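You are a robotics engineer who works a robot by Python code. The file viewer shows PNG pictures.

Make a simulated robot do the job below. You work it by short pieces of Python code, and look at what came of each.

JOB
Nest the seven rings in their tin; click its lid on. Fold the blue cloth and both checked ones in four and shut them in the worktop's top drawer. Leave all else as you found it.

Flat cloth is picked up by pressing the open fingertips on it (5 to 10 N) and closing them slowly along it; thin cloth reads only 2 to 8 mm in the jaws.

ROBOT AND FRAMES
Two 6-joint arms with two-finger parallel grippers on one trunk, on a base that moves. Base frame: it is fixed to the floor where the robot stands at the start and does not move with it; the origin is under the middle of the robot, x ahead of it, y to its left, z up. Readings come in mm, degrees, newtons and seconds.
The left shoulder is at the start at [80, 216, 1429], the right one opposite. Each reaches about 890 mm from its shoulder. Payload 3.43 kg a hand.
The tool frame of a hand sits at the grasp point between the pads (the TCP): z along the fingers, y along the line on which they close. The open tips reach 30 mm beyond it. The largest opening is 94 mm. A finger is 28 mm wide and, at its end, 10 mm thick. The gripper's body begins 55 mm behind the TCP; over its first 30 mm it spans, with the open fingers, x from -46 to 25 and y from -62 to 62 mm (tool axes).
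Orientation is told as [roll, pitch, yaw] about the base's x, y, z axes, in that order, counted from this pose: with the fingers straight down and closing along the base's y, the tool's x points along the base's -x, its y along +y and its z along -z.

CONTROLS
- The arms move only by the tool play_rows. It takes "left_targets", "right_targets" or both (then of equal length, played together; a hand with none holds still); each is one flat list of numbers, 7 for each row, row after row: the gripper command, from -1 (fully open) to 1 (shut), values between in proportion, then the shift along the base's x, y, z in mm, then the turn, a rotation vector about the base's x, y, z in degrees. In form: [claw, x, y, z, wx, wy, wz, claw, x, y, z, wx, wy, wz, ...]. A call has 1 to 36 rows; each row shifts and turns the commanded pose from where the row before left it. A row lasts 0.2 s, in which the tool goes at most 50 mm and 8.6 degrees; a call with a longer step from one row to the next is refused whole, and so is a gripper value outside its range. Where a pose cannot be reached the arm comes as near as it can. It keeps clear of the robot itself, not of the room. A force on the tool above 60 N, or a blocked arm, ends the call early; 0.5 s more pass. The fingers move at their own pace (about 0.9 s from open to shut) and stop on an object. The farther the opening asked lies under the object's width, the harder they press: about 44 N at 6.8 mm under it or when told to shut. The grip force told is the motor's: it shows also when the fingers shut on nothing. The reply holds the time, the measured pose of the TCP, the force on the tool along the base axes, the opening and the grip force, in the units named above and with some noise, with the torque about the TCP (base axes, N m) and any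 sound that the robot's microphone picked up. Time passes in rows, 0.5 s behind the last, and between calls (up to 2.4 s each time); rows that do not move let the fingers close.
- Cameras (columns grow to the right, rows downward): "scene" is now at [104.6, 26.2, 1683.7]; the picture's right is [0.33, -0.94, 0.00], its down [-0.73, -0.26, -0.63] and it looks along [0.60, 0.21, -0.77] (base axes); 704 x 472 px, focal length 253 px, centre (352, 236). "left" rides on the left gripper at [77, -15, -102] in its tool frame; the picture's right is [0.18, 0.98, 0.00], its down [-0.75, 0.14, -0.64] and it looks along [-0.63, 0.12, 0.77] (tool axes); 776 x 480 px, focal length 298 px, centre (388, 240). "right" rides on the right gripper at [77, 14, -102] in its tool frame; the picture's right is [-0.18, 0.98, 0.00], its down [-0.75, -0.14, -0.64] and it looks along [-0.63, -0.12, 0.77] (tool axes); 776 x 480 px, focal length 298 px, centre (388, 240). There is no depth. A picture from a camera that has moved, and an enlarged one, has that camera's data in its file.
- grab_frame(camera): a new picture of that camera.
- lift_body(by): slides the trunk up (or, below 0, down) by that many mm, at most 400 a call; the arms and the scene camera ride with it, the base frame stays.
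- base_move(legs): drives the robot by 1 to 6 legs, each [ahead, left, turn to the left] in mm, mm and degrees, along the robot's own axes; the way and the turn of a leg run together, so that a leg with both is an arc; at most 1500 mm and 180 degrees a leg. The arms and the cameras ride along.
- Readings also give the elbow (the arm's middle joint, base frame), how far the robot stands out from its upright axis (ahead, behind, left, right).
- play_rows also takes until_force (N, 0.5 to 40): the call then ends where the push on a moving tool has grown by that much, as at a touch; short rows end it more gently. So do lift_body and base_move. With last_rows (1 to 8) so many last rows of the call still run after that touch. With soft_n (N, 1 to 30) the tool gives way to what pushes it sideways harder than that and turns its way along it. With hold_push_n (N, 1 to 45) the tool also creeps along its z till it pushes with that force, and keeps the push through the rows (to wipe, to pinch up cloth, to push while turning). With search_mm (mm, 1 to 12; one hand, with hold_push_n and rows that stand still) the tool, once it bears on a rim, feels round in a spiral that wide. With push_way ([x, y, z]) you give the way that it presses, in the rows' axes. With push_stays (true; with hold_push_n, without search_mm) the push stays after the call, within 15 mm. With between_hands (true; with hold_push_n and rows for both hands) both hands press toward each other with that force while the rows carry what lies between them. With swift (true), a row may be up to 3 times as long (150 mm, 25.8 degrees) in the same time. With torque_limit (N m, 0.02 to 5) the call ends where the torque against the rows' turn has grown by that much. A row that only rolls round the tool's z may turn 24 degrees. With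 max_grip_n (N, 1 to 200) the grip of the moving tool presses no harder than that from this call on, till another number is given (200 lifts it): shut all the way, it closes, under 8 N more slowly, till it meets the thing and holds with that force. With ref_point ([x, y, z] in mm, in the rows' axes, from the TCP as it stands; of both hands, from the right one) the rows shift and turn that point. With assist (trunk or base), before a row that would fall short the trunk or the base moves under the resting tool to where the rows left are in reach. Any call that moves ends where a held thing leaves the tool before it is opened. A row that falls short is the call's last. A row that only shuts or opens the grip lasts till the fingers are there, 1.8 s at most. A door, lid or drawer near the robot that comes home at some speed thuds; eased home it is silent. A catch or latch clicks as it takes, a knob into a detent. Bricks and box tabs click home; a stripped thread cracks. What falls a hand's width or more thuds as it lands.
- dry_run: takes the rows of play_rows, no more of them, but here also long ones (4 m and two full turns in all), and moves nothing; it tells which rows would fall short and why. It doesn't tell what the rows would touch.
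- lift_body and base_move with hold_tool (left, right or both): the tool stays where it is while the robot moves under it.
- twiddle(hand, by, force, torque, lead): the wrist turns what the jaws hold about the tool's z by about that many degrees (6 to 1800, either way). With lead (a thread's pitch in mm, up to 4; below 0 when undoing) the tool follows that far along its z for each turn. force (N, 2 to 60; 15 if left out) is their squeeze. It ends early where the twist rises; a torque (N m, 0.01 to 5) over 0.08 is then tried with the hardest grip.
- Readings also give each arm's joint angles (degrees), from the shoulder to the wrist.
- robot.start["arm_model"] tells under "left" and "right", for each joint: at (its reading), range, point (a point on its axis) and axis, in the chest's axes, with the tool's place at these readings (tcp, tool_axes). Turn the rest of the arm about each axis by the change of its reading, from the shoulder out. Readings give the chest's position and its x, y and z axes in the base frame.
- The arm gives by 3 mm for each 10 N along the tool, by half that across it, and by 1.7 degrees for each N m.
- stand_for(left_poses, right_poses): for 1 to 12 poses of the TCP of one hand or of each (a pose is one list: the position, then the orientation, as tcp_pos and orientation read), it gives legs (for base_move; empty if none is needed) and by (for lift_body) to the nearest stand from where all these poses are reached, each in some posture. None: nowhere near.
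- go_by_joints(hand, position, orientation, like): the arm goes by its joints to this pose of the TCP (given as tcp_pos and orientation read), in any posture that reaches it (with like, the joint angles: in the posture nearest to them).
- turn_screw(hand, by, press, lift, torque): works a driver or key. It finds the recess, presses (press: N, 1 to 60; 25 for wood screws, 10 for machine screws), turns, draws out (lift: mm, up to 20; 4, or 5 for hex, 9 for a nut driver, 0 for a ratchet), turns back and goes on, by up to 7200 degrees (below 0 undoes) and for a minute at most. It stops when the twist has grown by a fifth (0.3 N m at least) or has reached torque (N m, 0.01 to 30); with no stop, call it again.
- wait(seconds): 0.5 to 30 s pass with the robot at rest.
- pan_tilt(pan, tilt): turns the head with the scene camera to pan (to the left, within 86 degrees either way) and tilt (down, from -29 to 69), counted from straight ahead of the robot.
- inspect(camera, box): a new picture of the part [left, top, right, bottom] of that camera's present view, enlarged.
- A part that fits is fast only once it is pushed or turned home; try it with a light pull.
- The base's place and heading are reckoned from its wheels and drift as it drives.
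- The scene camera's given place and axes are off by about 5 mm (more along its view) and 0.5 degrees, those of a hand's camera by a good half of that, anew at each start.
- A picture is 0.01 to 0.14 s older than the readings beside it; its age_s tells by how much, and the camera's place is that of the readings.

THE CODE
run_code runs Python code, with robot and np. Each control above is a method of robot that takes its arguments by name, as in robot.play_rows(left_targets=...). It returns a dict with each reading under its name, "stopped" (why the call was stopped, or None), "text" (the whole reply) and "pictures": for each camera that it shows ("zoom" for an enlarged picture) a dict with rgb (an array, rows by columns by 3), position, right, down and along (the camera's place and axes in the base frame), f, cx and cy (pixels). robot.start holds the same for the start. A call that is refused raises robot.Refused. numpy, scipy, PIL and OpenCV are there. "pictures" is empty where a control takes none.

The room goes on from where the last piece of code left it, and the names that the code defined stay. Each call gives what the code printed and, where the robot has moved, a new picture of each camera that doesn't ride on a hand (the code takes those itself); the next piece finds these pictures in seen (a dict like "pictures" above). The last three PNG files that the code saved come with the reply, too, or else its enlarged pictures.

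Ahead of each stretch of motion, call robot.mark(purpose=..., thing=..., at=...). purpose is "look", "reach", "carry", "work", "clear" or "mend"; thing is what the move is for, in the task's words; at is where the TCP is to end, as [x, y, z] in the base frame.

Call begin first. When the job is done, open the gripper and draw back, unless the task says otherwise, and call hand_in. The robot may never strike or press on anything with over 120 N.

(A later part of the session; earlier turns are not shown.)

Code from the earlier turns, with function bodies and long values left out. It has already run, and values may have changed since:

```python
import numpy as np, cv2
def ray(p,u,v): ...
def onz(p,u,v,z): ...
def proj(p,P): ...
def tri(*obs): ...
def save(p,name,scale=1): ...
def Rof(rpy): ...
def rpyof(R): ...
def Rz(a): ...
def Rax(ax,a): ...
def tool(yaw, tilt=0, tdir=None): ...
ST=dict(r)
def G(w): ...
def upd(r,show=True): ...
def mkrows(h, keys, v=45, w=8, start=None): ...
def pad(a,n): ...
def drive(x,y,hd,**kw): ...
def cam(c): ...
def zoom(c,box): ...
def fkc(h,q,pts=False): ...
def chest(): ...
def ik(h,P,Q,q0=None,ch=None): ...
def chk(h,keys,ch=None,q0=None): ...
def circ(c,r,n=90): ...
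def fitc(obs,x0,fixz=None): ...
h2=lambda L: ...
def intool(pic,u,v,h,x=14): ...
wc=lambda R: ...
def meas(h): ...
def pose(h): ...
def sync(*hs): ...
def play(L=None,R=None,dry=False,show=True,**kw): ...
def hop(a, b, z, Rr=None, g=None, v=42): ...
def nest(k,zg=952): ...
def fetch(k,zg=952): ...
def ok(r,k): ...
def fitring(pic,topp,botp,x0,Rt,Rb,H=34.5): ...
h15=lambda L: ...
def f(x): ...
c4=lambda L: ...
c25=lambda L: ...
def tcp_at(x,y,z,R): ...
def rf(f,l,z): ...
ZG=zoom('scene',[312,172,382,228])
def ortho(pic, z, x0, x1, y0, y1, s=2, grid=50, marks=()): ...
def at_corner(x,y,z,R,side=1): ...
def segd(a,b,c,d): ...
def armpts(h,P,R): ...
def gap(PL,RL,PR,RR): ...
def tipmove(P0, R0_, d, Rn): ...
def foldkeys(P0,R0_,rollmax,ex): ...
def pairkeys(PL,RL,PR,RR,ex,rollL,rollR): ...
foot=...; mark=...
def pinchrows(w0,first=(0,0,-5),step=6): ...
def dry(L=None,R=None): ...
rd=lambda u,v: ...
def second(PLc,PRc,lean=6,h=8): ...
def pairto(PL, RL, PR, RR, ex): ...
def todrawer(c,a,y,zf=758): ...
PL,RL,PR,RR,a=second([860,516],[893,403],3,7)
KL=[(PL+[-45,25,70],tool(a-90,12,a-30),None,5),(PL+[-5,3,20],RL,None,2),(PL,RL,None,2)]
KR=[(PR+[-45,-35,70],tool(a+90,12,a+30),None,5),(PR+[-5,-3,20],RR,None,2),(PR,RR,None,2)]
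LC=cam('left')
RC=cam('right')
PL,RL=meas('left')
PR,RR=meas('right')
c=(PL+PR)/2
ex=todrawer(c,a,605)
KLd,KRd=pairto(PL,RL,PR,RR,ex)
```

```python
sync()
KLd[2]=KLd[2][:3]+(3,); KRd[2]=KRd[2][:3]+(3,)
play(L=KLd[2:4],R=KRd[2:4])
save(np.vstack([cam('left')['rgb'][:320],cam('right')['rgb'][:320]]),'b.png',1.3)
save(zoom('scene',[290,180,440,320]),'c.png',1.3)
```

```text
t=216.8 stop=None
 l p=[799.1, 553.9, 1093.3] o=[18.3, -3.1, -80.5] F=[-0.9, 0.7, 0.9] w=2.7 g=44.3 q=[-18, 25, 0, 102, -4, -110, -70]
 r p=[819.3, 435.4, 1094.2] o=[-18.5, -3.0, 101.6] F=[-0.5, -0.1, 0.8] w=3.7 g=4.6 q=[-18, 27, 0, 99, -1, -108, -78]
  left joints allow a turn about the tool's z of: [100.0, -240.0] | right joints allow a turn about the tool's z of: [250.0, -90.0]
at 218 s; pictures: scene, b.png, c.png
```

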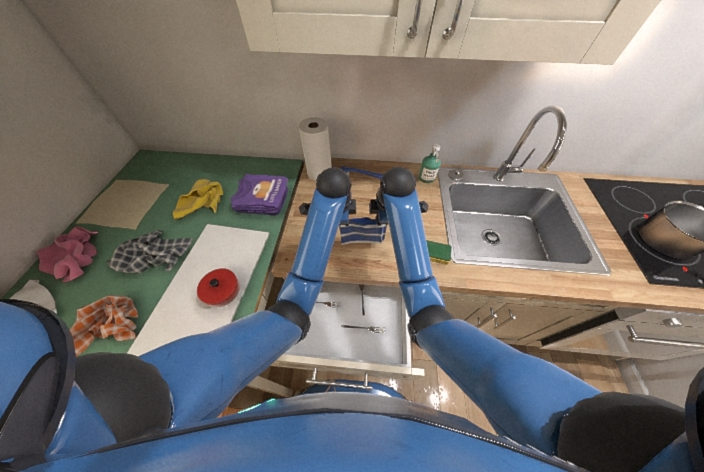

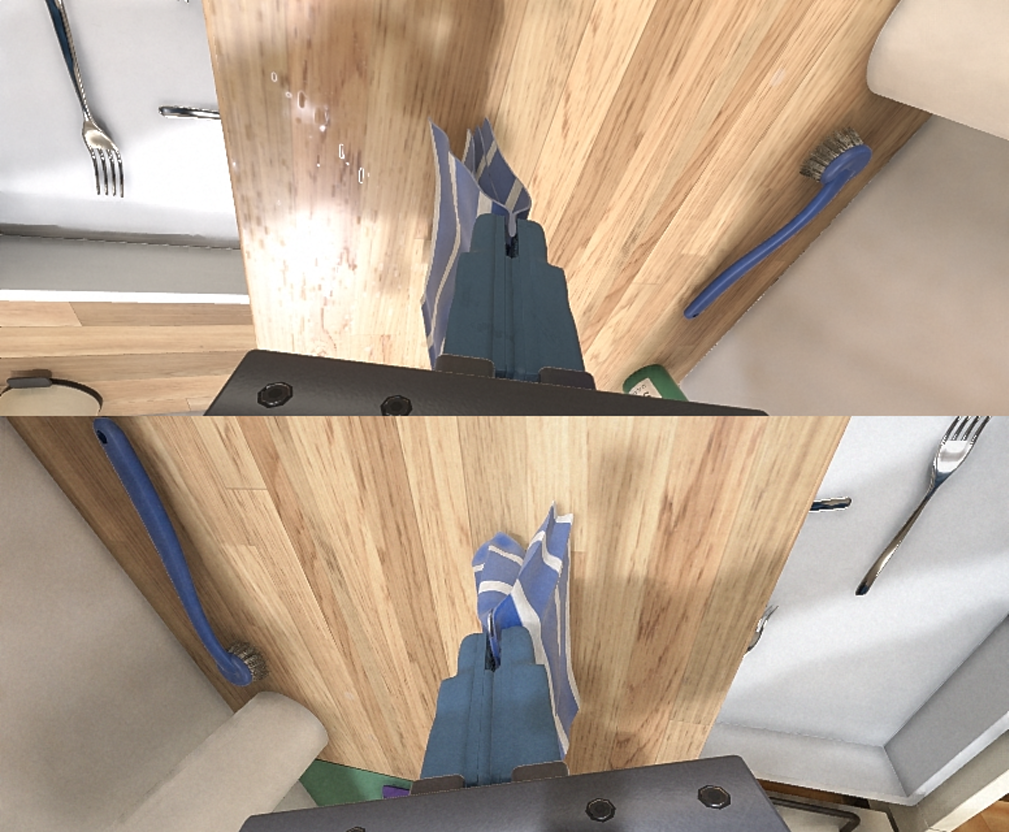

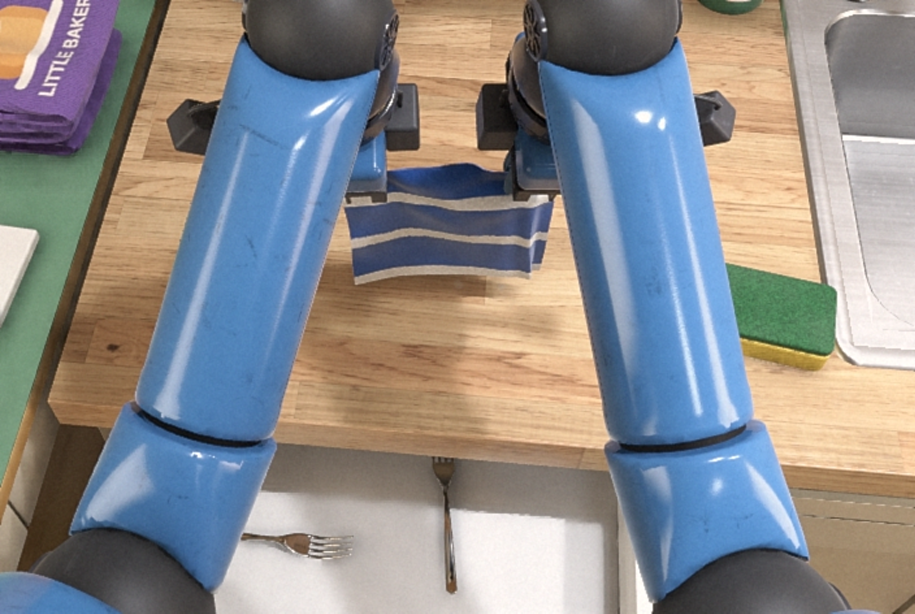

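```python
robot.mark(purpose='carry',thing='blue cloth into the drawer',at=KLd[-1][0].tolist())
play(L=KLd[4:8],R=KRd[4:8])
save(np.vstack([cam('left')['rgb'][:320],cam('right')['rgb'][:320]]),'b.png',1.3)
save(zoom('scene',[250,250,430,390]),'c.png',1.3)
```

```text
t=220.6 stop=None
 l p=[639.7, 668.7, 936.5] o=[20.1, -2.8, -86.5] F=[-1.3, 0.0, 1.5] w=2.7 g=44.0 q=[-1, -10, 0, 117, 3, -87, -90]
 r p=[647.7, 548.4, 936.0] o=[-20.5, -3.1, 95.4] F=[0.0, 0.6, 1.6] w=3.7 g=4.8 q=[-45, 8, 0, 98, -12, -88, -46]
  left joints allow a turn about the tool's z of: [80.0, -260.0] | right joints allow a turn about the tool's z of: [210.0, -120.0]
at 221 s; pictures: scene, b.png, c.png
```

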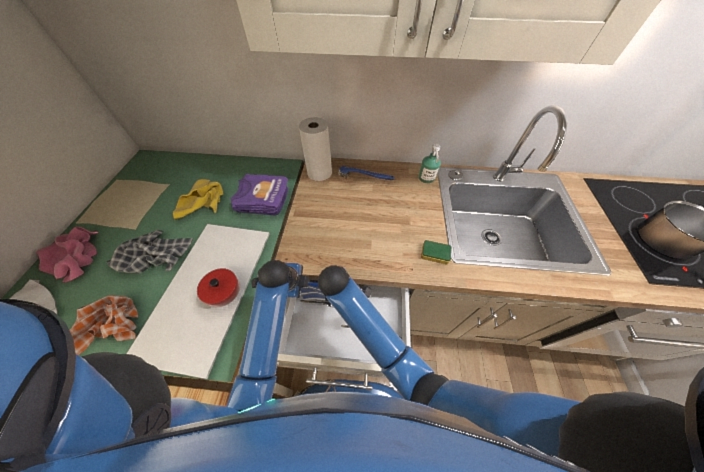

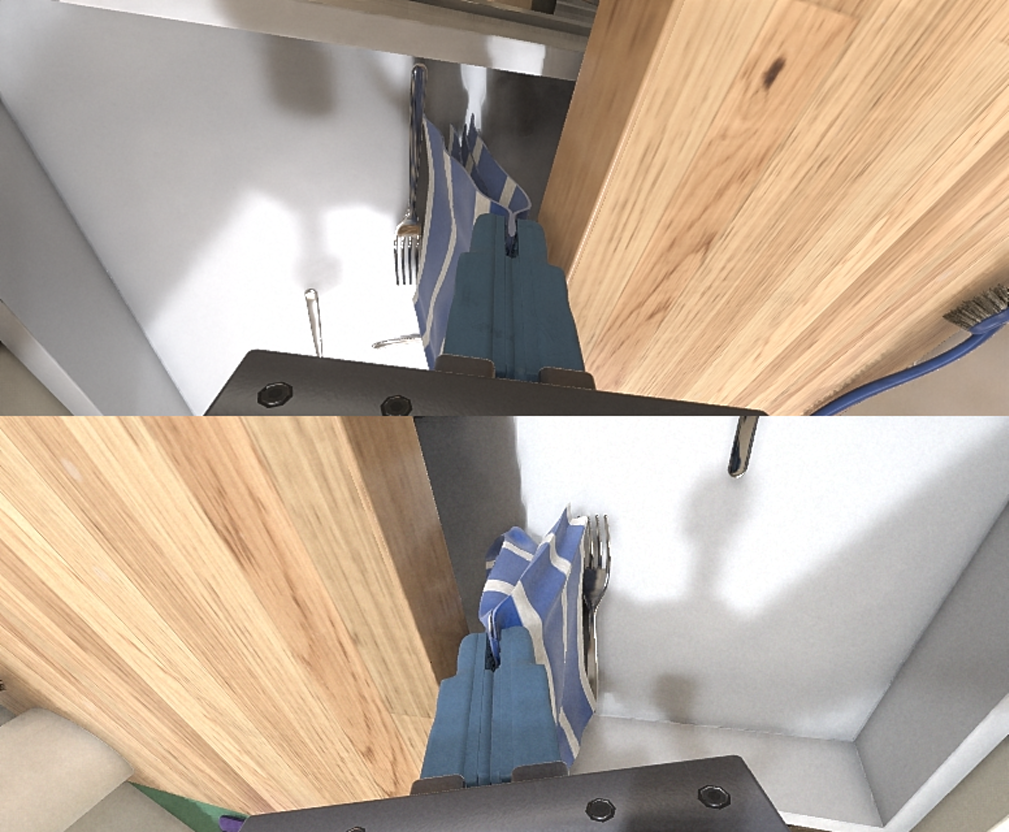

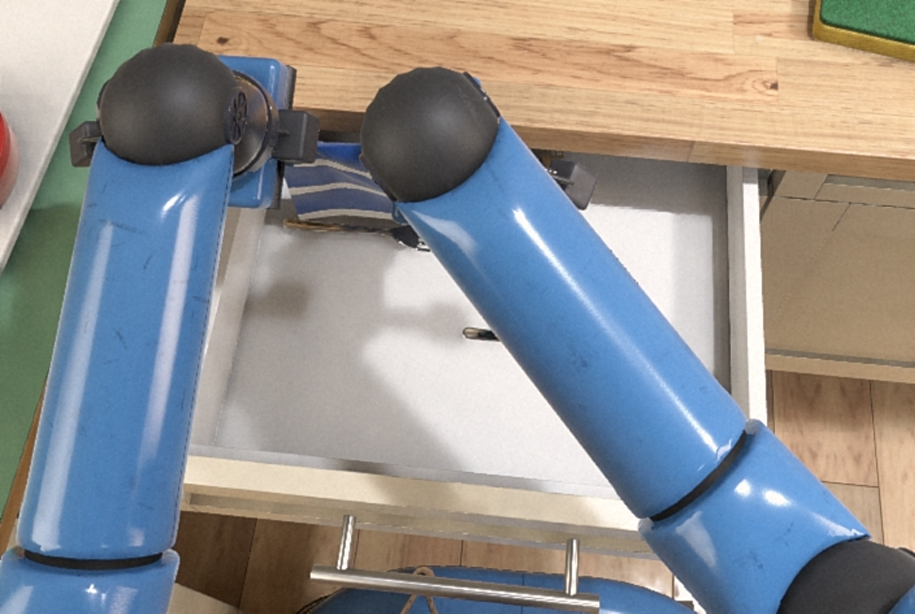

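```python
y=605; zf=758
ex=[([632,y+2,zf+128],4.2,17,1),([575,y-1,zf+86],4.2,9,2),([535,y-4,zf+44],4.2,3,2),([516,y-5,zf+15],4.2,0,2)]
KLe,KRe=pairto(PL,RL,PR,RR,ex)
r=play(L=KLe+[(None,None,None,1)],R=KRe+[(None,None,None,1)])
save(np.vstack([cam('left')['rgb'][:320],cam('right')['rgb'][:320]]),'a.png',1.3)
if not r['stopped']:
    play(L=[(None,None,G(46),3)],R=[(None,None,G(46),3)])
save(np.vstack([cam('left')['rgb'][:320],cam('right')['rgb'][:320]]),'b.png',1.3)
```

```text
t=223.6 stop=None
 l p=[511.0, 660.2, 803.5] o=[0.2, -3.2, -85.7] F=[-0.2, -0.6, 2.8] w=2.7 g=44.2 q=[-1, -19, 0, 103, 3, -84, -90]
 r p=[519.4, 539.9, 803.6] o=[-0.3, -3.4, 94.3] F=[0.8, 0.1, 0.1] w=3.7 g=4.2 q=[-52, 2, 0, 83, 2, -82, -38]
  left joints allow a turn about the tool's z of: [80.0, -260.0] | right joints allow a turn about the tool's z of: [210.0, -130.0]
t=225.0 stop=None
 l p=[511.5, 660.1, 803.6] o=[0.2, -2.8, -85.6] F=[-0.2, 0.4, 2.4] w=45.7 g=0.0 q=[-1, -19, 0, 103, 3, -84, -90]
 r p=[519.7, 540.0, 803.0] o=[-0.3, -3.4, 94.3] F=[0.5, 0.0, 0.0] w=45.6 g=0.0 q=[-52, 2, 0, 83, 2, -82, -38]
  left joints allow a turn about the tool's z of: [80.0, -260.0] | right joints allow a turn about the tool's z of: [210.0, -130.0]
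at 225 s; pictures: scene, a.png, b.png
```

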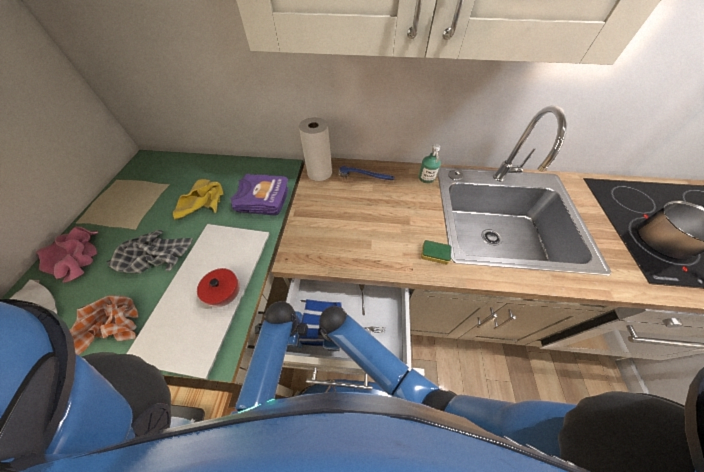

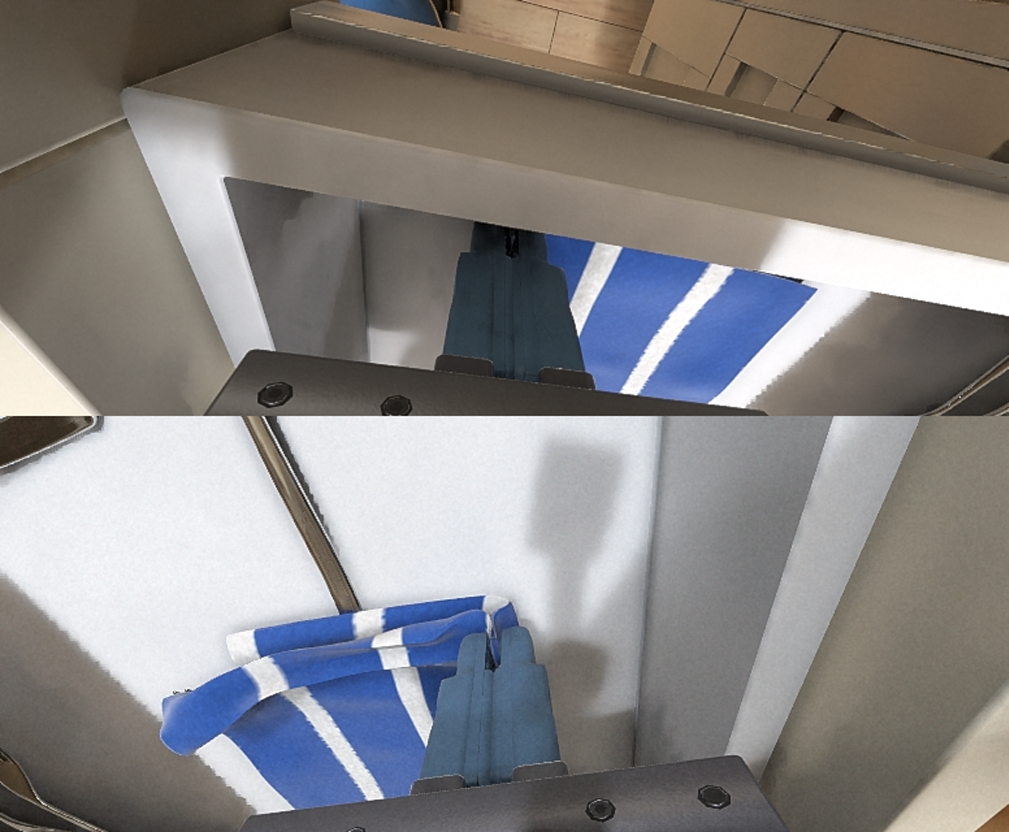

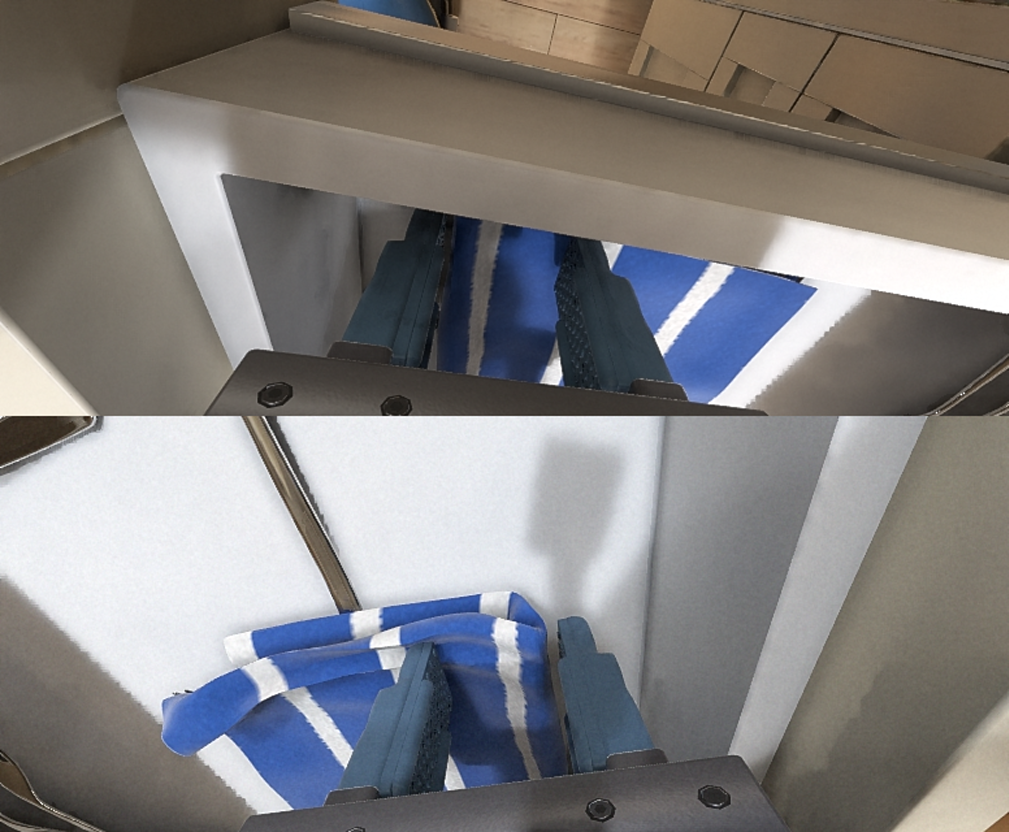

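```python
pl,Rl_=pose('left'); pr,Rr_=pose('right')
KL=[(pl+[0,0,40],None,None,1),(pl+[8,0,125],tool(-80,6,4),None,2),([580,760,1030],tool(-45,22,10),G(40),5),([680,1000,1050],tool(0,28,5),None,6)]
KR=[(pr+[0,0,40],None,None,1),(pr+[8,-5,125],tool(88,6,4),None,2),([590,400,1030],tool(55,30,15),G(60),5),([640,230,1100],tool(25,50,25),None,6)]
chk('left',KL); chk('right',KR)
r=play(L=KL,R=KR,dry=True)
if 'every row' in r['text']:
    robot.mark(purpose='reach',thing='grey checked cloth, its near corner',at=[745,1135,930])
    play(L=KL,R=KR)
    ZP=zoom('scene',[275,275,420,372]); save(ZP,'a.png',1.5)
    LG=cam('left'); save(LG,'b.png',1.5)
    save(ortho(ZG,899,580,820,1060,1400,3),'c.png')
```

```text
l [511, 660, 843] q [-1, -20, 0, 111, 3, -90, -90] err 0.0 margin 25
l [519, 660, 928] q [-4, -22, 0, 127, 0, -99, -81] err 0.0 margin 16
l [580, 760, 1030] q [18, -13, 0, 137, 5, -103, -66] err 0.0 margin 10
l [680, 1000, 1050] q [43, 20, 0, 100, 19, -98, -42] err 0.0 margin 17
r [520, 540, 843] q [-52, 1, 0, 91, 2, -89, -37] err 0.0 margin 26
r [528, 535, 928] q [-54, 2, 0, 106, -5, -104, -30] err 0.0 margin 11
r [590, 400, 1030] q [-36, -16, 0, 137, -13, -94, -18] err 0.0 margin 10
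r [640, 230, 1100] q [24, -21, 0, 145, 32, -85, -35] err 0.0 margin 2
14 rows: every row is in reach
t=229.0 stop=None
 l p=[680.5, 999.4, 1049.1] o=[2.8, -27.5, -0.6] F=[-1.0, 1.5, 2.0] w=39.8 g=0.1 q=[43, 20, 0, 100, 18, -98, -42]
 r p=[639.8, 230.2, 1100.4] o=[0.3, -50.0, 24.8] F=[-0.4, -0.3, 0.1] w=59.5 g=0.1 q=[24, -21, 0, 146, 32, -85, -35]
  left joints allow a turn about the tool's z of: [130.0, -210.0] | right joints allow a turn about the tool's z of: [200.0, -130.0]
at 229 s; pictures: scene, a.png, b.png, c.png
```

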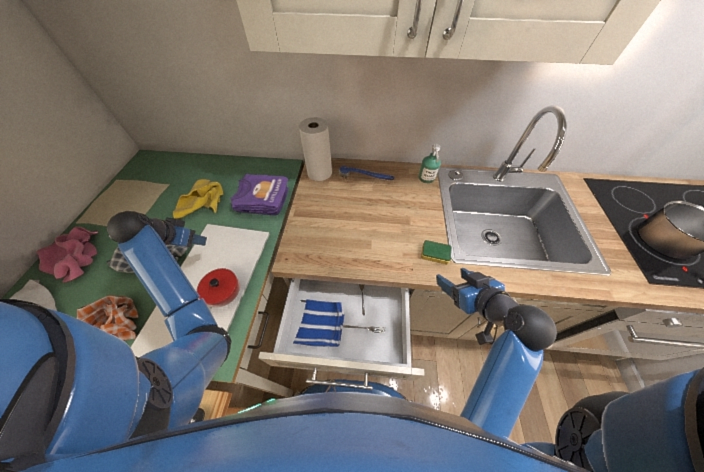

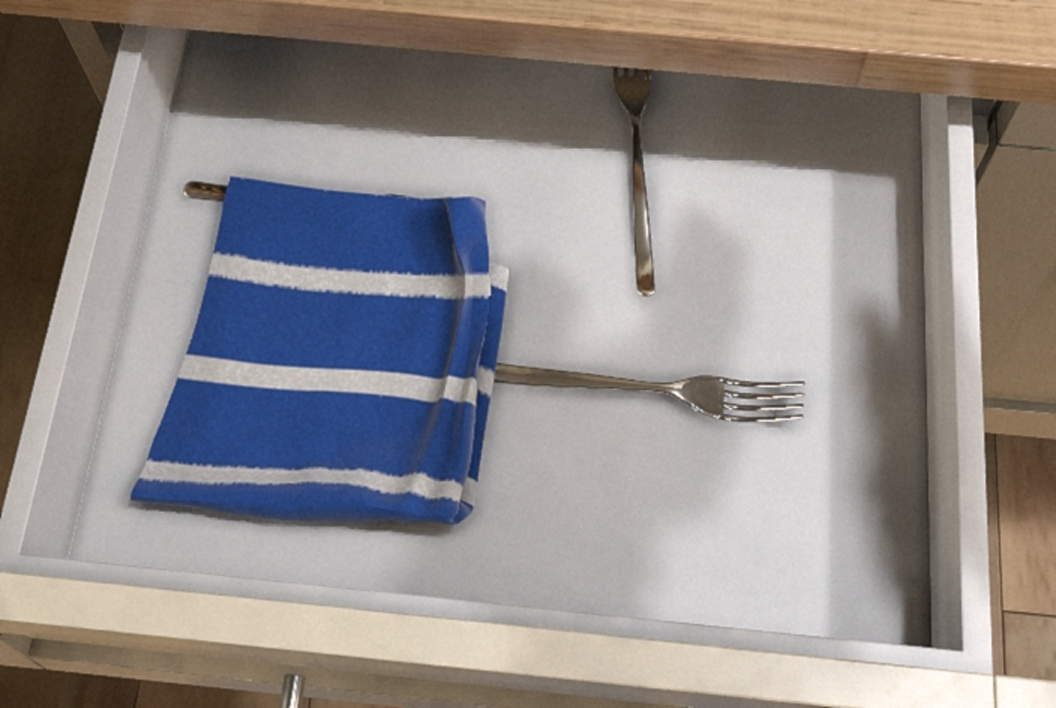

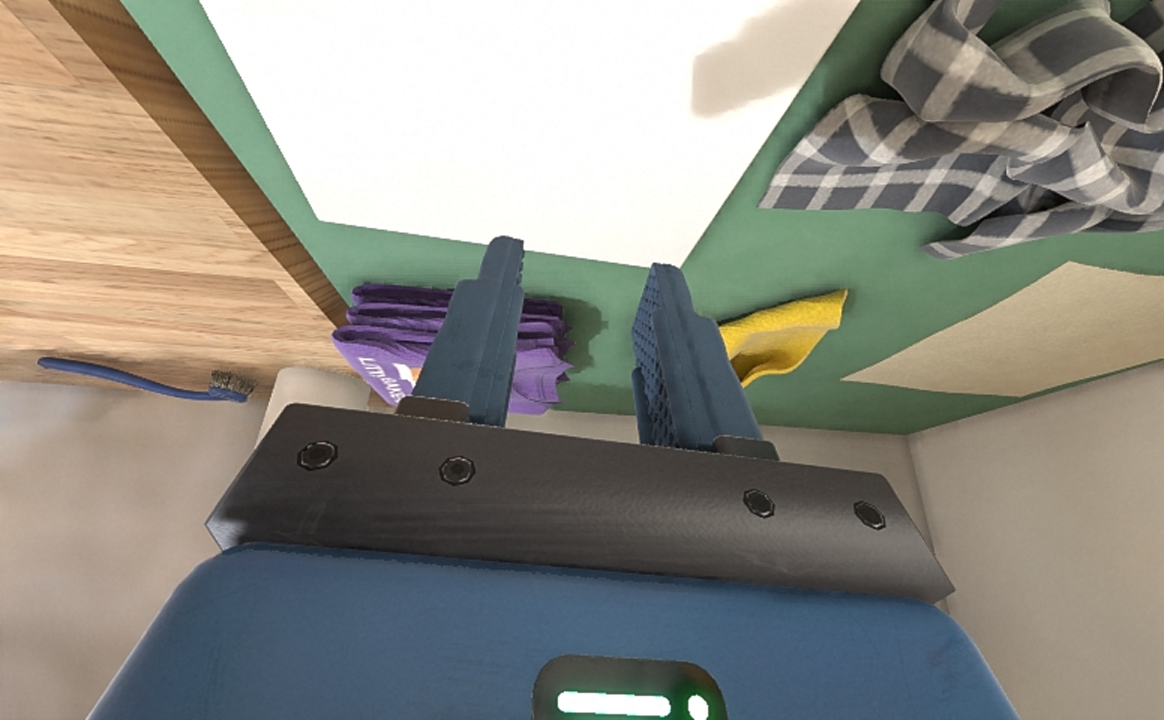

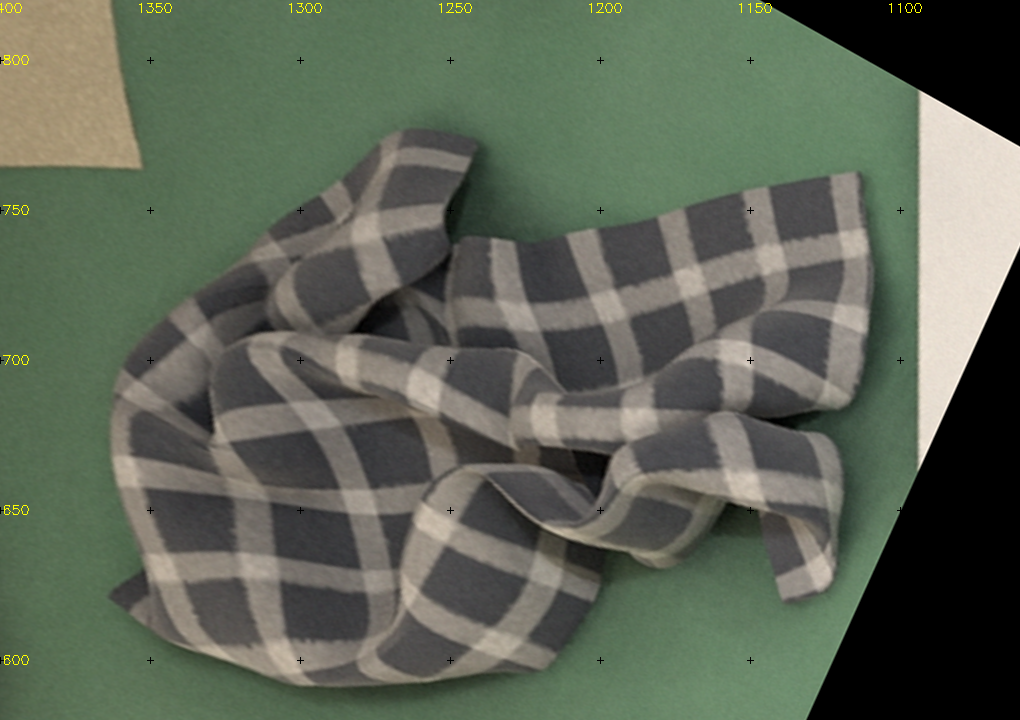

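```python
c1,e=tri((LG,757/1.5,207/1.5),(ZG,1270/2,763/2)); print(c1,e,onz(LG,757/1.5,207/1.5,898),onz(LG,838/1.5,100/1.5,900))
upd(robot.lift_body(by=-50)); sync()
ZTb=899.
Rg=tool(3,28); c1=onz(LG,757/1.5,207/1.5,898)
P=at_corner(c1[0]-25,c1[1]+25,ZTb+9,Rg)
K=[(P+[-10,-25,50],Rg,None,3),(P+[-2,-3,18],Rg,None,1),(P,Rg,None,2)]
chk('left',K+[(P-[0,0,10],Rg)])
play(L=K)
LC=cam('left'); save(mark(LC,foot('left',ZTb),1.6),'a.png')
```

```text
[ 760.46384834 1113.67299468  905.85041392] [array([-3.5, -3.4]), array([-2. , -8.7])] [ 771.62591426 1124.38928729  898.        ] [ 694.45328544 1122.01663929  900.        ]
t=230.2 stop=None
 l p=[680.7, 999.5, 999.7] o=[2.8, -27.5, -0.7] F=[-1.1, 0.7, 1.8] w=39.8 g=0.1 q=[43, 20, 0, 100, 18, -98, -42]
 r p=[639.9, 230.6, 1050.4] o=[0.2, -50.0, 24.8] F=[0.0, 0.3, 1.5] w=59.5 g=0.1 q=[24, -21, 0, 146, 32, -85, -35]
l [734, 1124, 991] q [48, 42, 0, 61, 21, -84, -48] err 0.0 margin 31
l [742, 1146, 959] q [48, 47, 0, 45, 22, -75, -53] err 0.0 margin 40
l [744, 1149, 941] q [48, 49, 0, 39, 23, -70, -55] err 0.0 margin 37
l [744, 1149, 931] q [48, 49, 0, 36, 23, -68, -56] err 0.0 margin 34
t=232.5 stop=None
 l p=[743.8, 1150.1, 941.2] o=[0.0, -28.2, 3.2] F=[-1.4, 0.6, 0.8] w=39.8 g=0.1 q=[48, 48, 0, 39, 23, -70, -55]
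 r p=[640.0, 230.7, 1050.0] o=[0.2, -50.0, 24.8] F=[-0.9, -0.1, 1.6] w=59.5 g=0.1 q=[24, -21, 0, 146, 32, -85, -35]
  left joints allow a turn about the tool's z of: [110.0, -220.0]
at 233 s; pictures: scene, a.png
```

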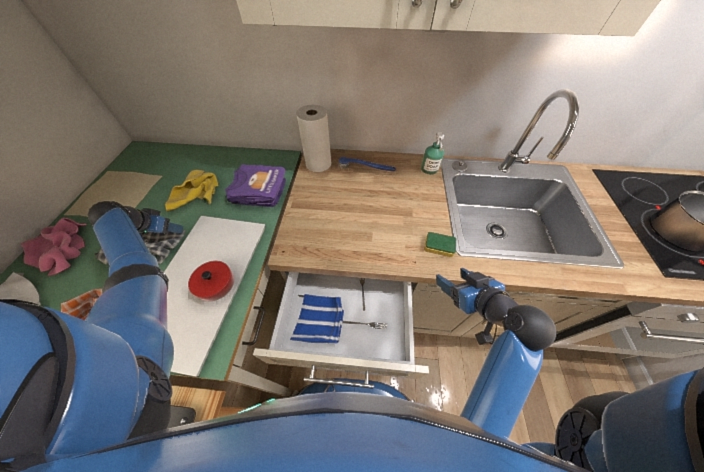

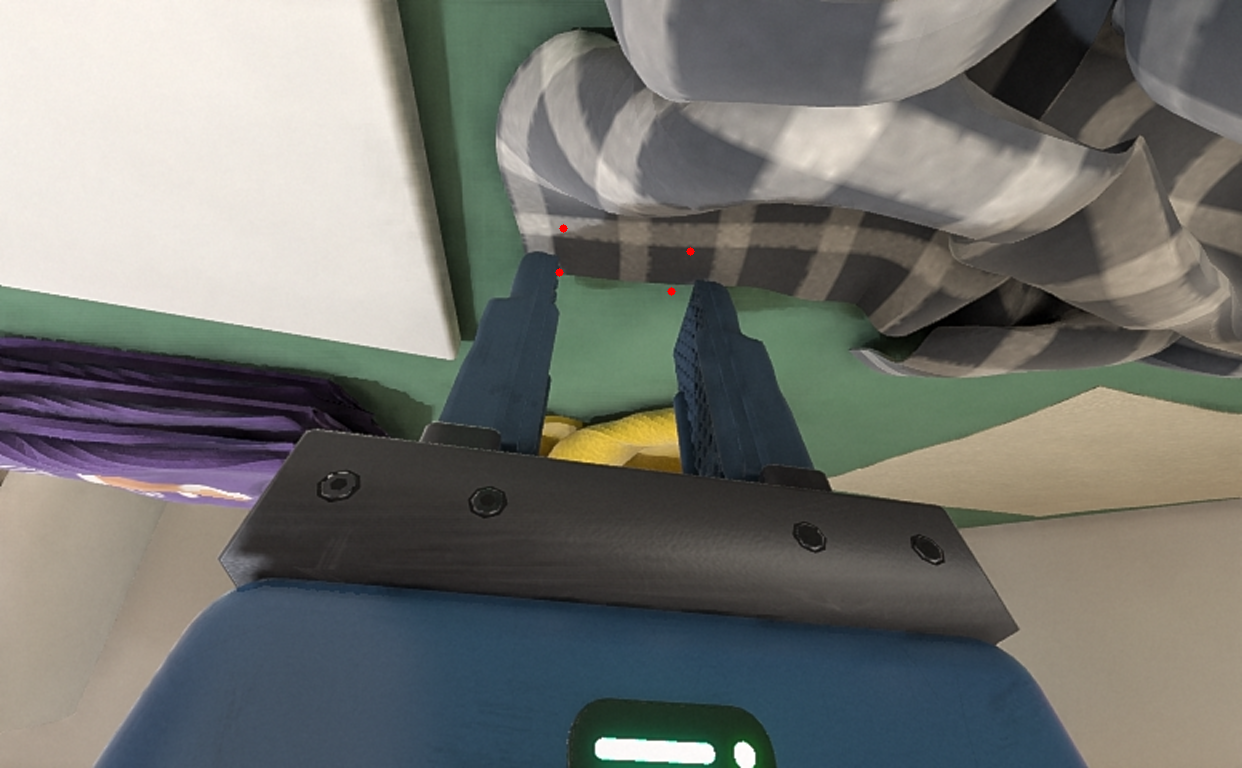

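```python
e1=onz(LC,517/1.6,224/1.6,ZTb); e2=onz(LC,640/1.6,281/1.6,ZTb); f=foot('left',ZTb); print(e1,e2,np.round(f))
dy=(e1[1]+6)-min(f[0][1],f[1][1]); print(dy)
robot.mark(purpose='work',thing='pinch the grey cloth corner',at=(P-[0,0,9]).tolist())
r=play(L=pinchrows(40,[-2,dy,-5]),hold_push_n=7,push_way=[0,0,-1])
LC=cam('left'); save(LC['rgb'][:320],'a.png',1.6)
```

```text
[ 750.03233711 1116.60176873  899.        ] [ 765.90843798 1159.14242468  899.        ] [[ 748. 1130.  899.]
 [ 745. 1170.  899.]
 [ 771. 1132.  899.]
 [ 768. 1171.  899.]]
-7.781071000030806
t=236.9 stop=None
 l p=[741.8, 1142.6, 934.8] o=[0.1, -28.2, 2.9] F=[-0.5, 0.1, 6.3] w=0.0 g=32.8 q=[48, 47, 0, 41, 23, -71, -54]
 r p=[639.4, 230.0, 1050.0] o=[0.3, -50.0, 24.8] F=[-0.8, -0.3, 1.4] w=59.5 g=0.0 q=[24, -21, 0, 146, 32, -85, -35]
  left joints allow a turn about the tool's z of: [110.0, -220.0]
at 237 s; pictures: scene, a.png
```

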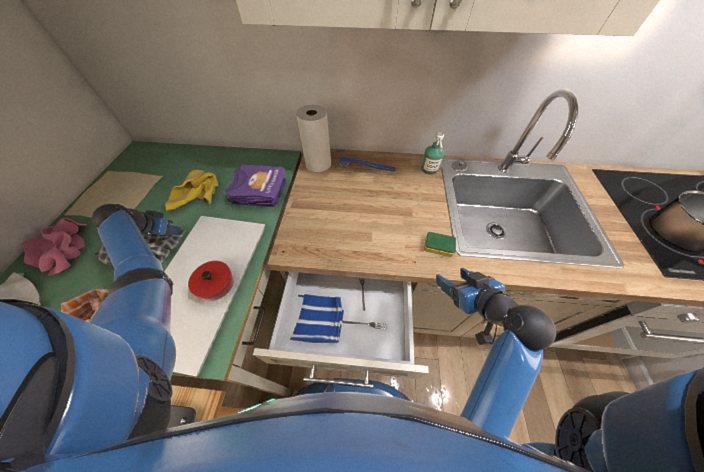

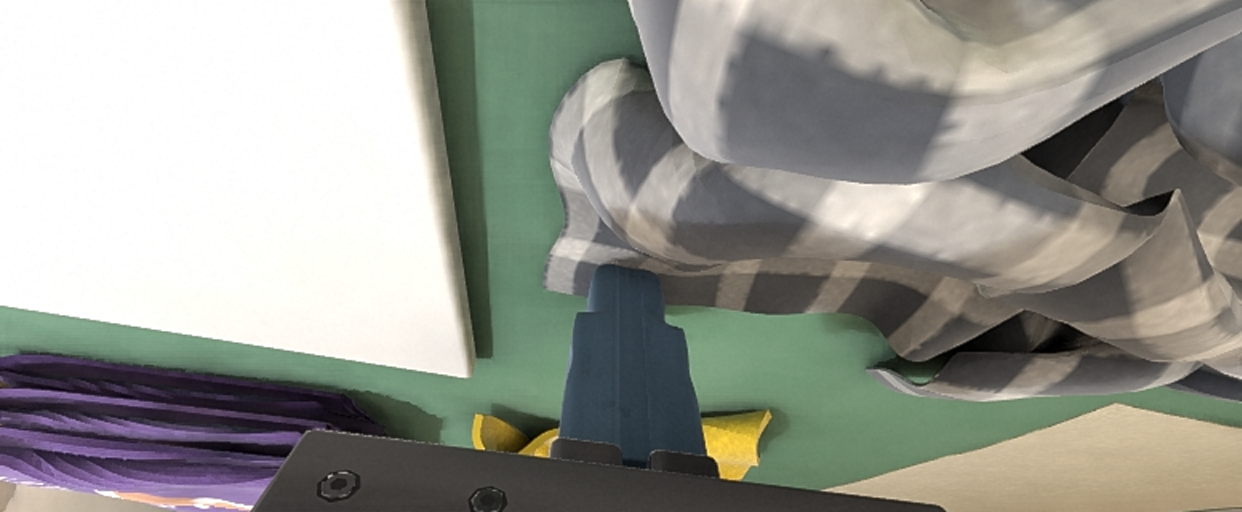

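```python
print(onz(LC,545/1.6,288/1.6,ZTb),onz(LC,700/1.6,304/1.6,ZTb), ST['left_ft_torque'], ST.get('left_mean force'))
Zl=zoom('left',[310,110,480,220]); save(Zl,'a.png',1.5)
Zs=zoom('scene',[135,205,205,265]); save(Zs,'b.png',1.5)
print(tri((LG,757/1.5,207/1.5),(LC,543/1.6,289/1.6)))
```

```text
[ 769.81051967 1120.1380515   899.        ] [ 761.23641086 1172.75368417  899.        ] [0.14, -0.18, -0.1] [-0.76, 1.67, 6.31]
(array([ 765.33721833, 1119.99596571,  903.23912988]), [array([-0.2, -0.9]), array([0.4, 1.6])])
at 237 s; pictures: a.png, b.png
```

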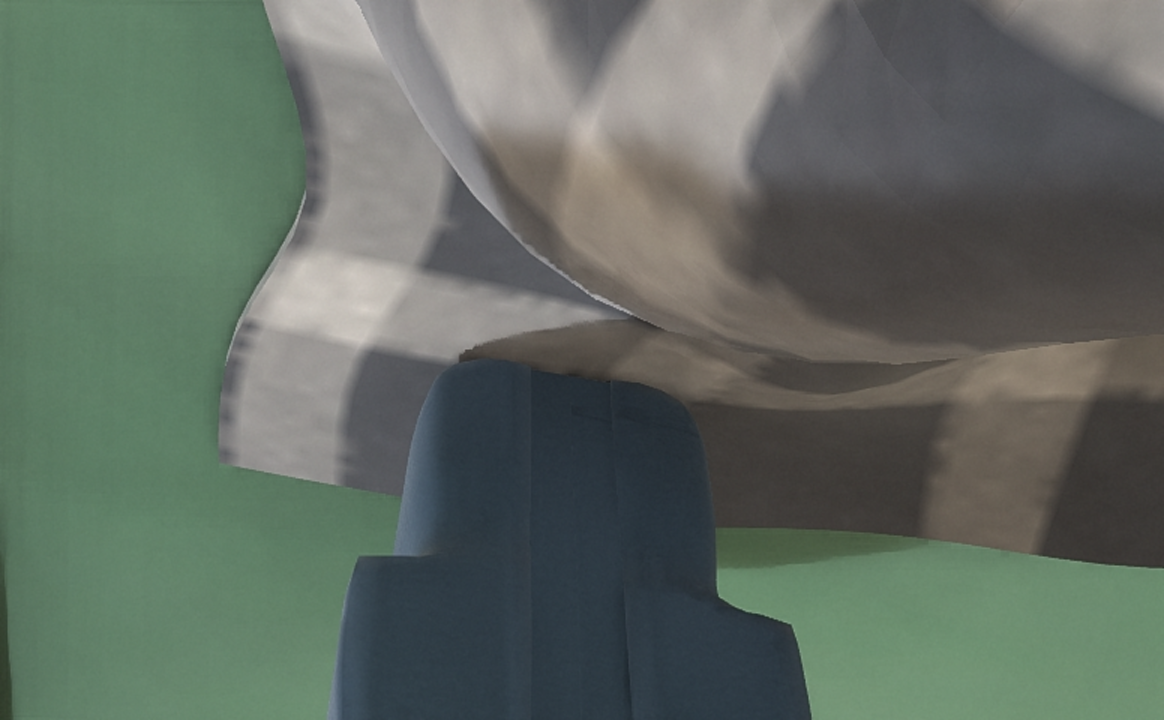

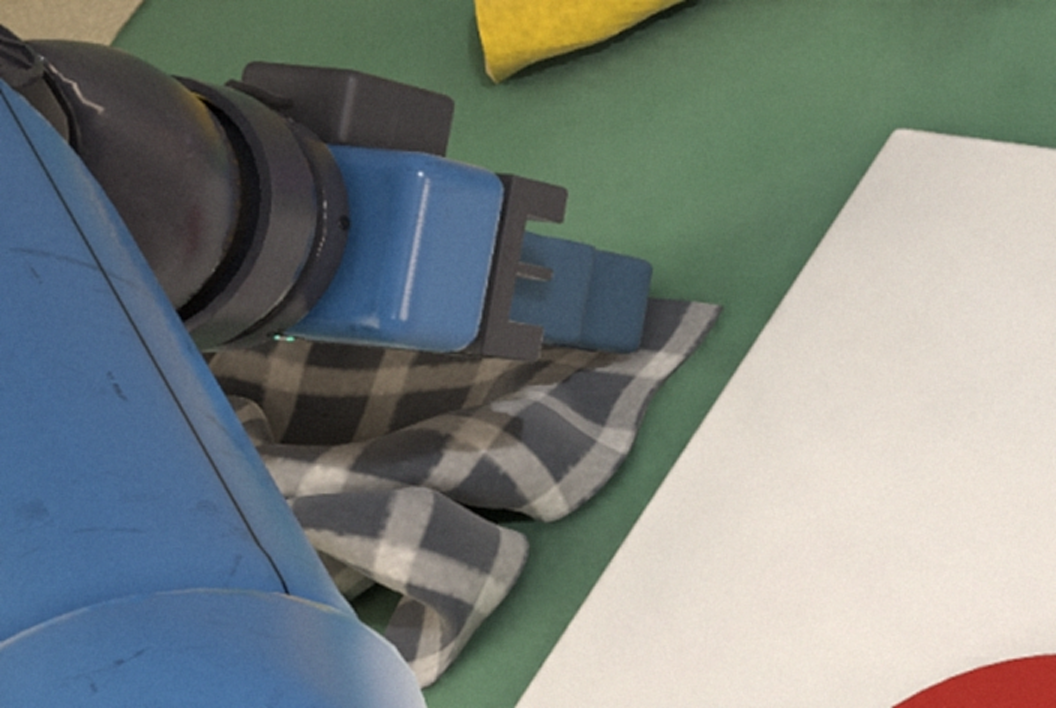

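```python
sync('left'); p,R=pose('left')
Rg=tool(9,28)
P=at_corner(744,1154,907,Rg)
robot.mark(purpose='mend',thing='pinch the grey cloth corner again',at=(P-[0,0,5]).tolist())
play(L=[(p+[0,0,9],None,None,1),(P+[0,0,2],Rg,G(50),3),(P-[0,0,3],None,None,2)],show=False)
r=play(L=np.array([[G(50),0,0,0,0,0,0]]*6,float),hold_push_n=10,push_way=[0,0,-1])
LC=cam('left'); save(LC['rgb'][:320],'a.png',1.6)
```

```text
t=239.8 stop=None
 l p=[741.3, 1153.2, 934.8] o=[0.0, -28.3, 8.9] F=[-2.0, -0.4, 10.7] w=49.5 g=0.0 q=[48, 47, 0, 40, 21, -68, -49]
 r p=[639.0, 229.4, 1050.1] o=[0.3, -50.0, 24.7] F=[0.1, -0.8, 1.4] w=59.5 g=0.0 q=[24, -21, 0, 146, 32, -85, -35]
  left joints allow a turn about the tool's z of: [120.0, -220.0]
at 240 s; pictures: scene, a.png
```

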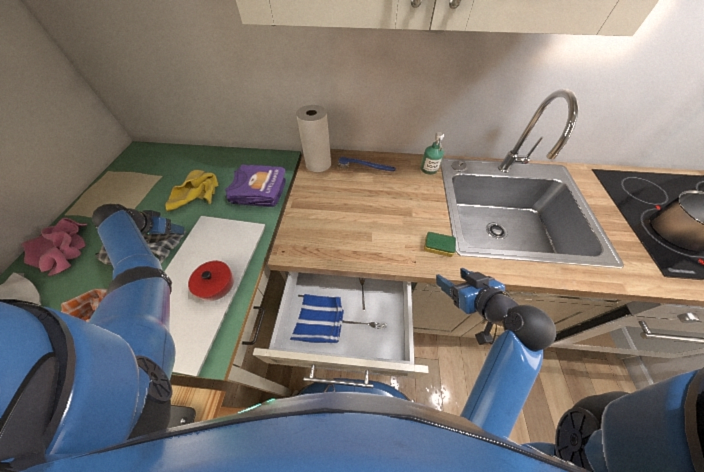

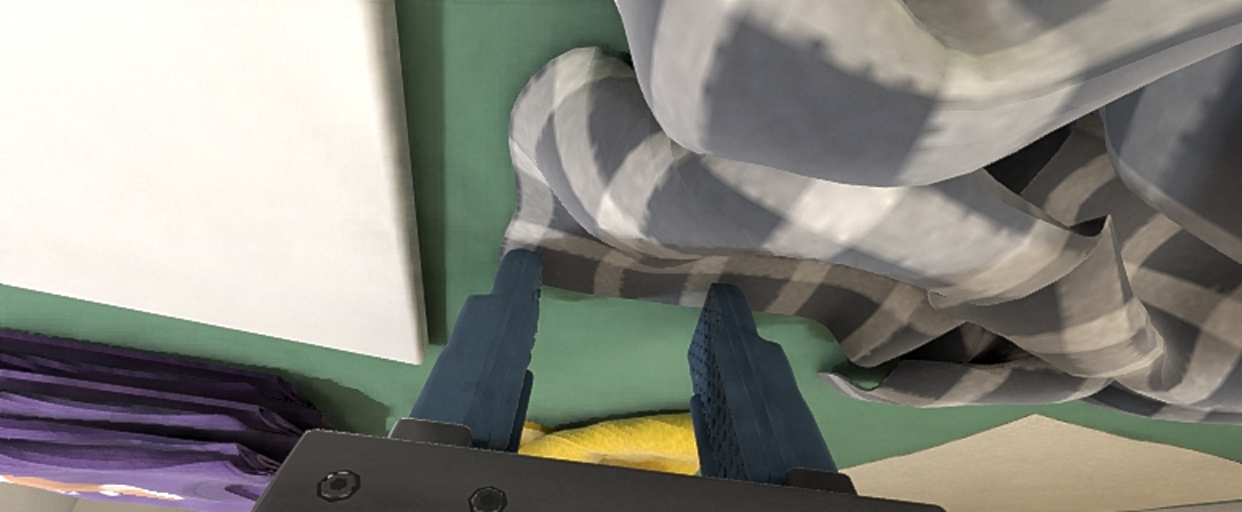

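```python
rows=np.array([[G(w),0,0,0,0,0,0] for w in (45,40,35,30,25,20,15)]+[[1,0,0,0,0,0,0]]*3,float)
r=play(L=rows,hold_push_n=10,push_way=[0,0,-1])
LC=cam('left'); save(LC['rgb'][:320],'a.png',1.6)
```

```text
t=244.4 stop=None
 l p=[740.8, 1154.6, 934.8] o=[0.0, -28.0, 9.2] F=[-2.7, 1.6, 9.6] w=2.2 g=43.7 q=[48, 47, 0, 40, 21, -68, -48]
 r p=[639.0, 230.0, 1050.2] o=[0.3, -50.0, 24.8] F=[-0.6, -0.3, 0.9] w=59.5 g=0.2 q=[24, -21, 0, 146, 32, -85, -35]
  left joints allow a turn about the tool's z of: [120.0, -220.0]
at 244 s; pictures: scene, a.png
```

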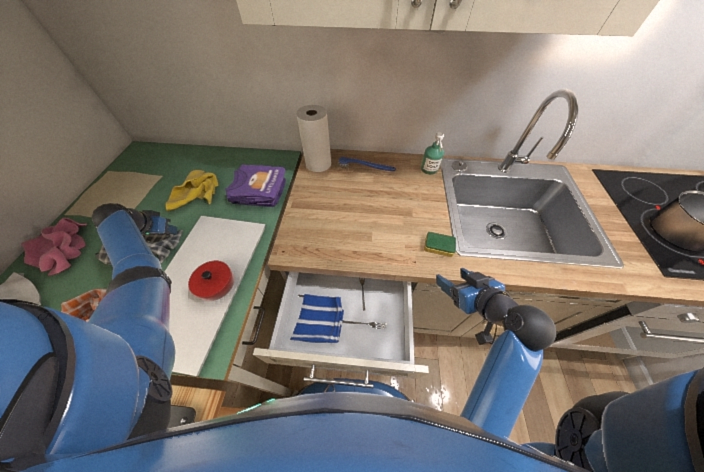

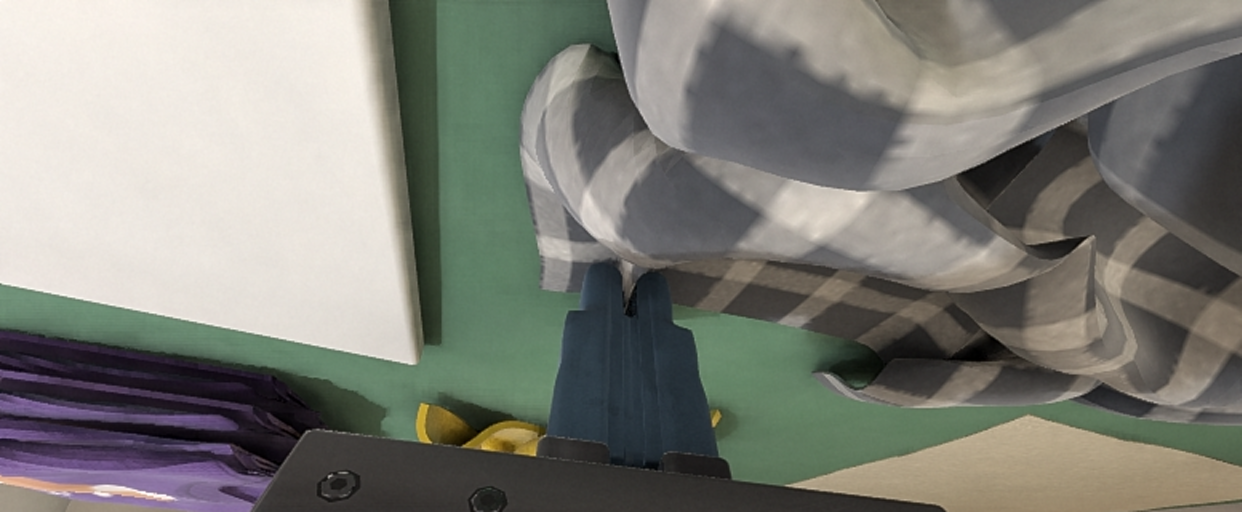

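```python
sync('left'); p,R=pose('left')
K=[(p+[0,0,15],None,None,1),(p+[-12,8,110],tool(12,36),None,3),([705,1170,1230],tool(22,58),None,5),([690,1150,1370],tool(30,75),None,4),([700,1080,1395],tool(27,78),None,2),([740,830,1395],tool(5,78),None,7),([730,600,1385],tool(-15,78),None,7),([720,540,1375],tool(-20,78),None,3),([718,530,1372],tool(-20,78),None,2)]
chk('left',K)
r=play(L=K,dry=True)
if 'every row' in r['text']:
    robot.mark(purpose='carry',thing='grey checked cloth to the worktop',at=[718,530,1372])
    play(L=K[:4])
    save(zoom('scene',[0,60,260,330]),'a.png',1.3)
```

```text
l [741, 1155, 950] q [48, 47, 0, 44, 20, -71, -47] err 0.0 margin 42
l [729, 1163, 1045] q [51, 43, 0, 66, 24, -82, -41] err 0.0 margin 33
l [705, 1170, 1230] q [55, 42, 0, 92, 32, -84, -26] err 0.0 margin 31
l [690, 1150, 1370] q [54, 46, 0, 107, 28, -81, -13] err 0.0 margin 34
l [700, 1080, 1395] q [49, 44, 0, 118, 27, -85, -8] err 0.0 margin 29
l [740, 830, 1395] q [27, 38, 0, 139, 26, -100, -1] err 0.0 margin 8
l [730, 600, 1385] q [-5, 36, 0, 147, 16, -106, 1] err 7.4 margin 0
l [720, 540, 1375] q [-15, 34, 0, 147, 11, -104, 0] err 9.8 margin 0
l [718, 530, 1372] q [-17, 33, 0, 147, 9, -104, 0] err 10.3 margin 0
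34 rows: left hand would fall short: row 26, 27, 28, 29, 30, 31, 32, 34 (row 26: joint 3 at its end (1 is at the shoulder); short by 12.0 mm and 1.0 degrees; no clear posture reaches the last pose from here; it does with the base 0.0 mm ahead and 100.0 to the left; it does with the tool turned by [-3.0, 1.0, -15.0] degrees about the base axes; with assist the robot looks for a place from which the rows are in reach)
at 244 s; pictures: scene
```

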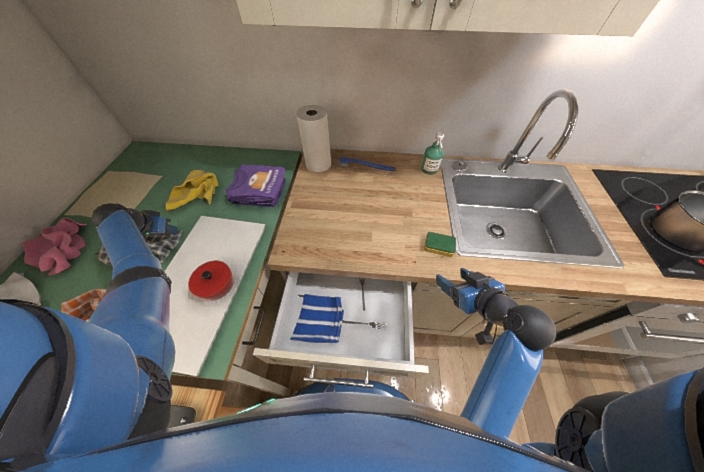

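```python
K=[(p+[0,0,15],None,None,1),(p+[-12,8,110],tool(12,36),None,3),([705,1170,1230],tool(22,58),None,5),([690,1150,1370],tool(30,75),None,4),([715,1080,1390],tool(27,78),None,2),([790,830,1385],tool(8,78),None,7),([812,640,1372],tool(-10,78),None,5),([812,585,1362],tool(-14,78),None,3),([812,575,1360],tool(-15,78),None,2)]
r=play(L=K,dry=True)
if 'every row' in r['text']:
    robot.mark(purpose='carry',thing='grey checked cloth to the worktop',at=[812,575,1360])
    play(L=K[:4])
    save(zoom('scene',[0,60,260,330]),'a.png',1.3); save(cam('left'),'b.png',1.2)
```

```text
32 rows: every row is in reach
t=247.6 stop=None
 l p=[690.5, 1148.4, 1364.0] o=[0.2, -75.0, 29.5] F=[-2.2, 1.4, 0.3] w=2.2 g=44.6 q=[54, 45, 0, 108, 29, -81, -13]
 r p=[640.1, 230.7, 1049.9] o=[0.3, -49.9, 24.8] F=[-2.3, 0.1, 0.5] w=59.5 g=0.0 q=[24, -21, 0, 146, 32, -85, -35]
  left joints allow a turn about the tool's z of: [160.0, -180.0]
at 248 s; pictures: scene, a.png, b.png
```

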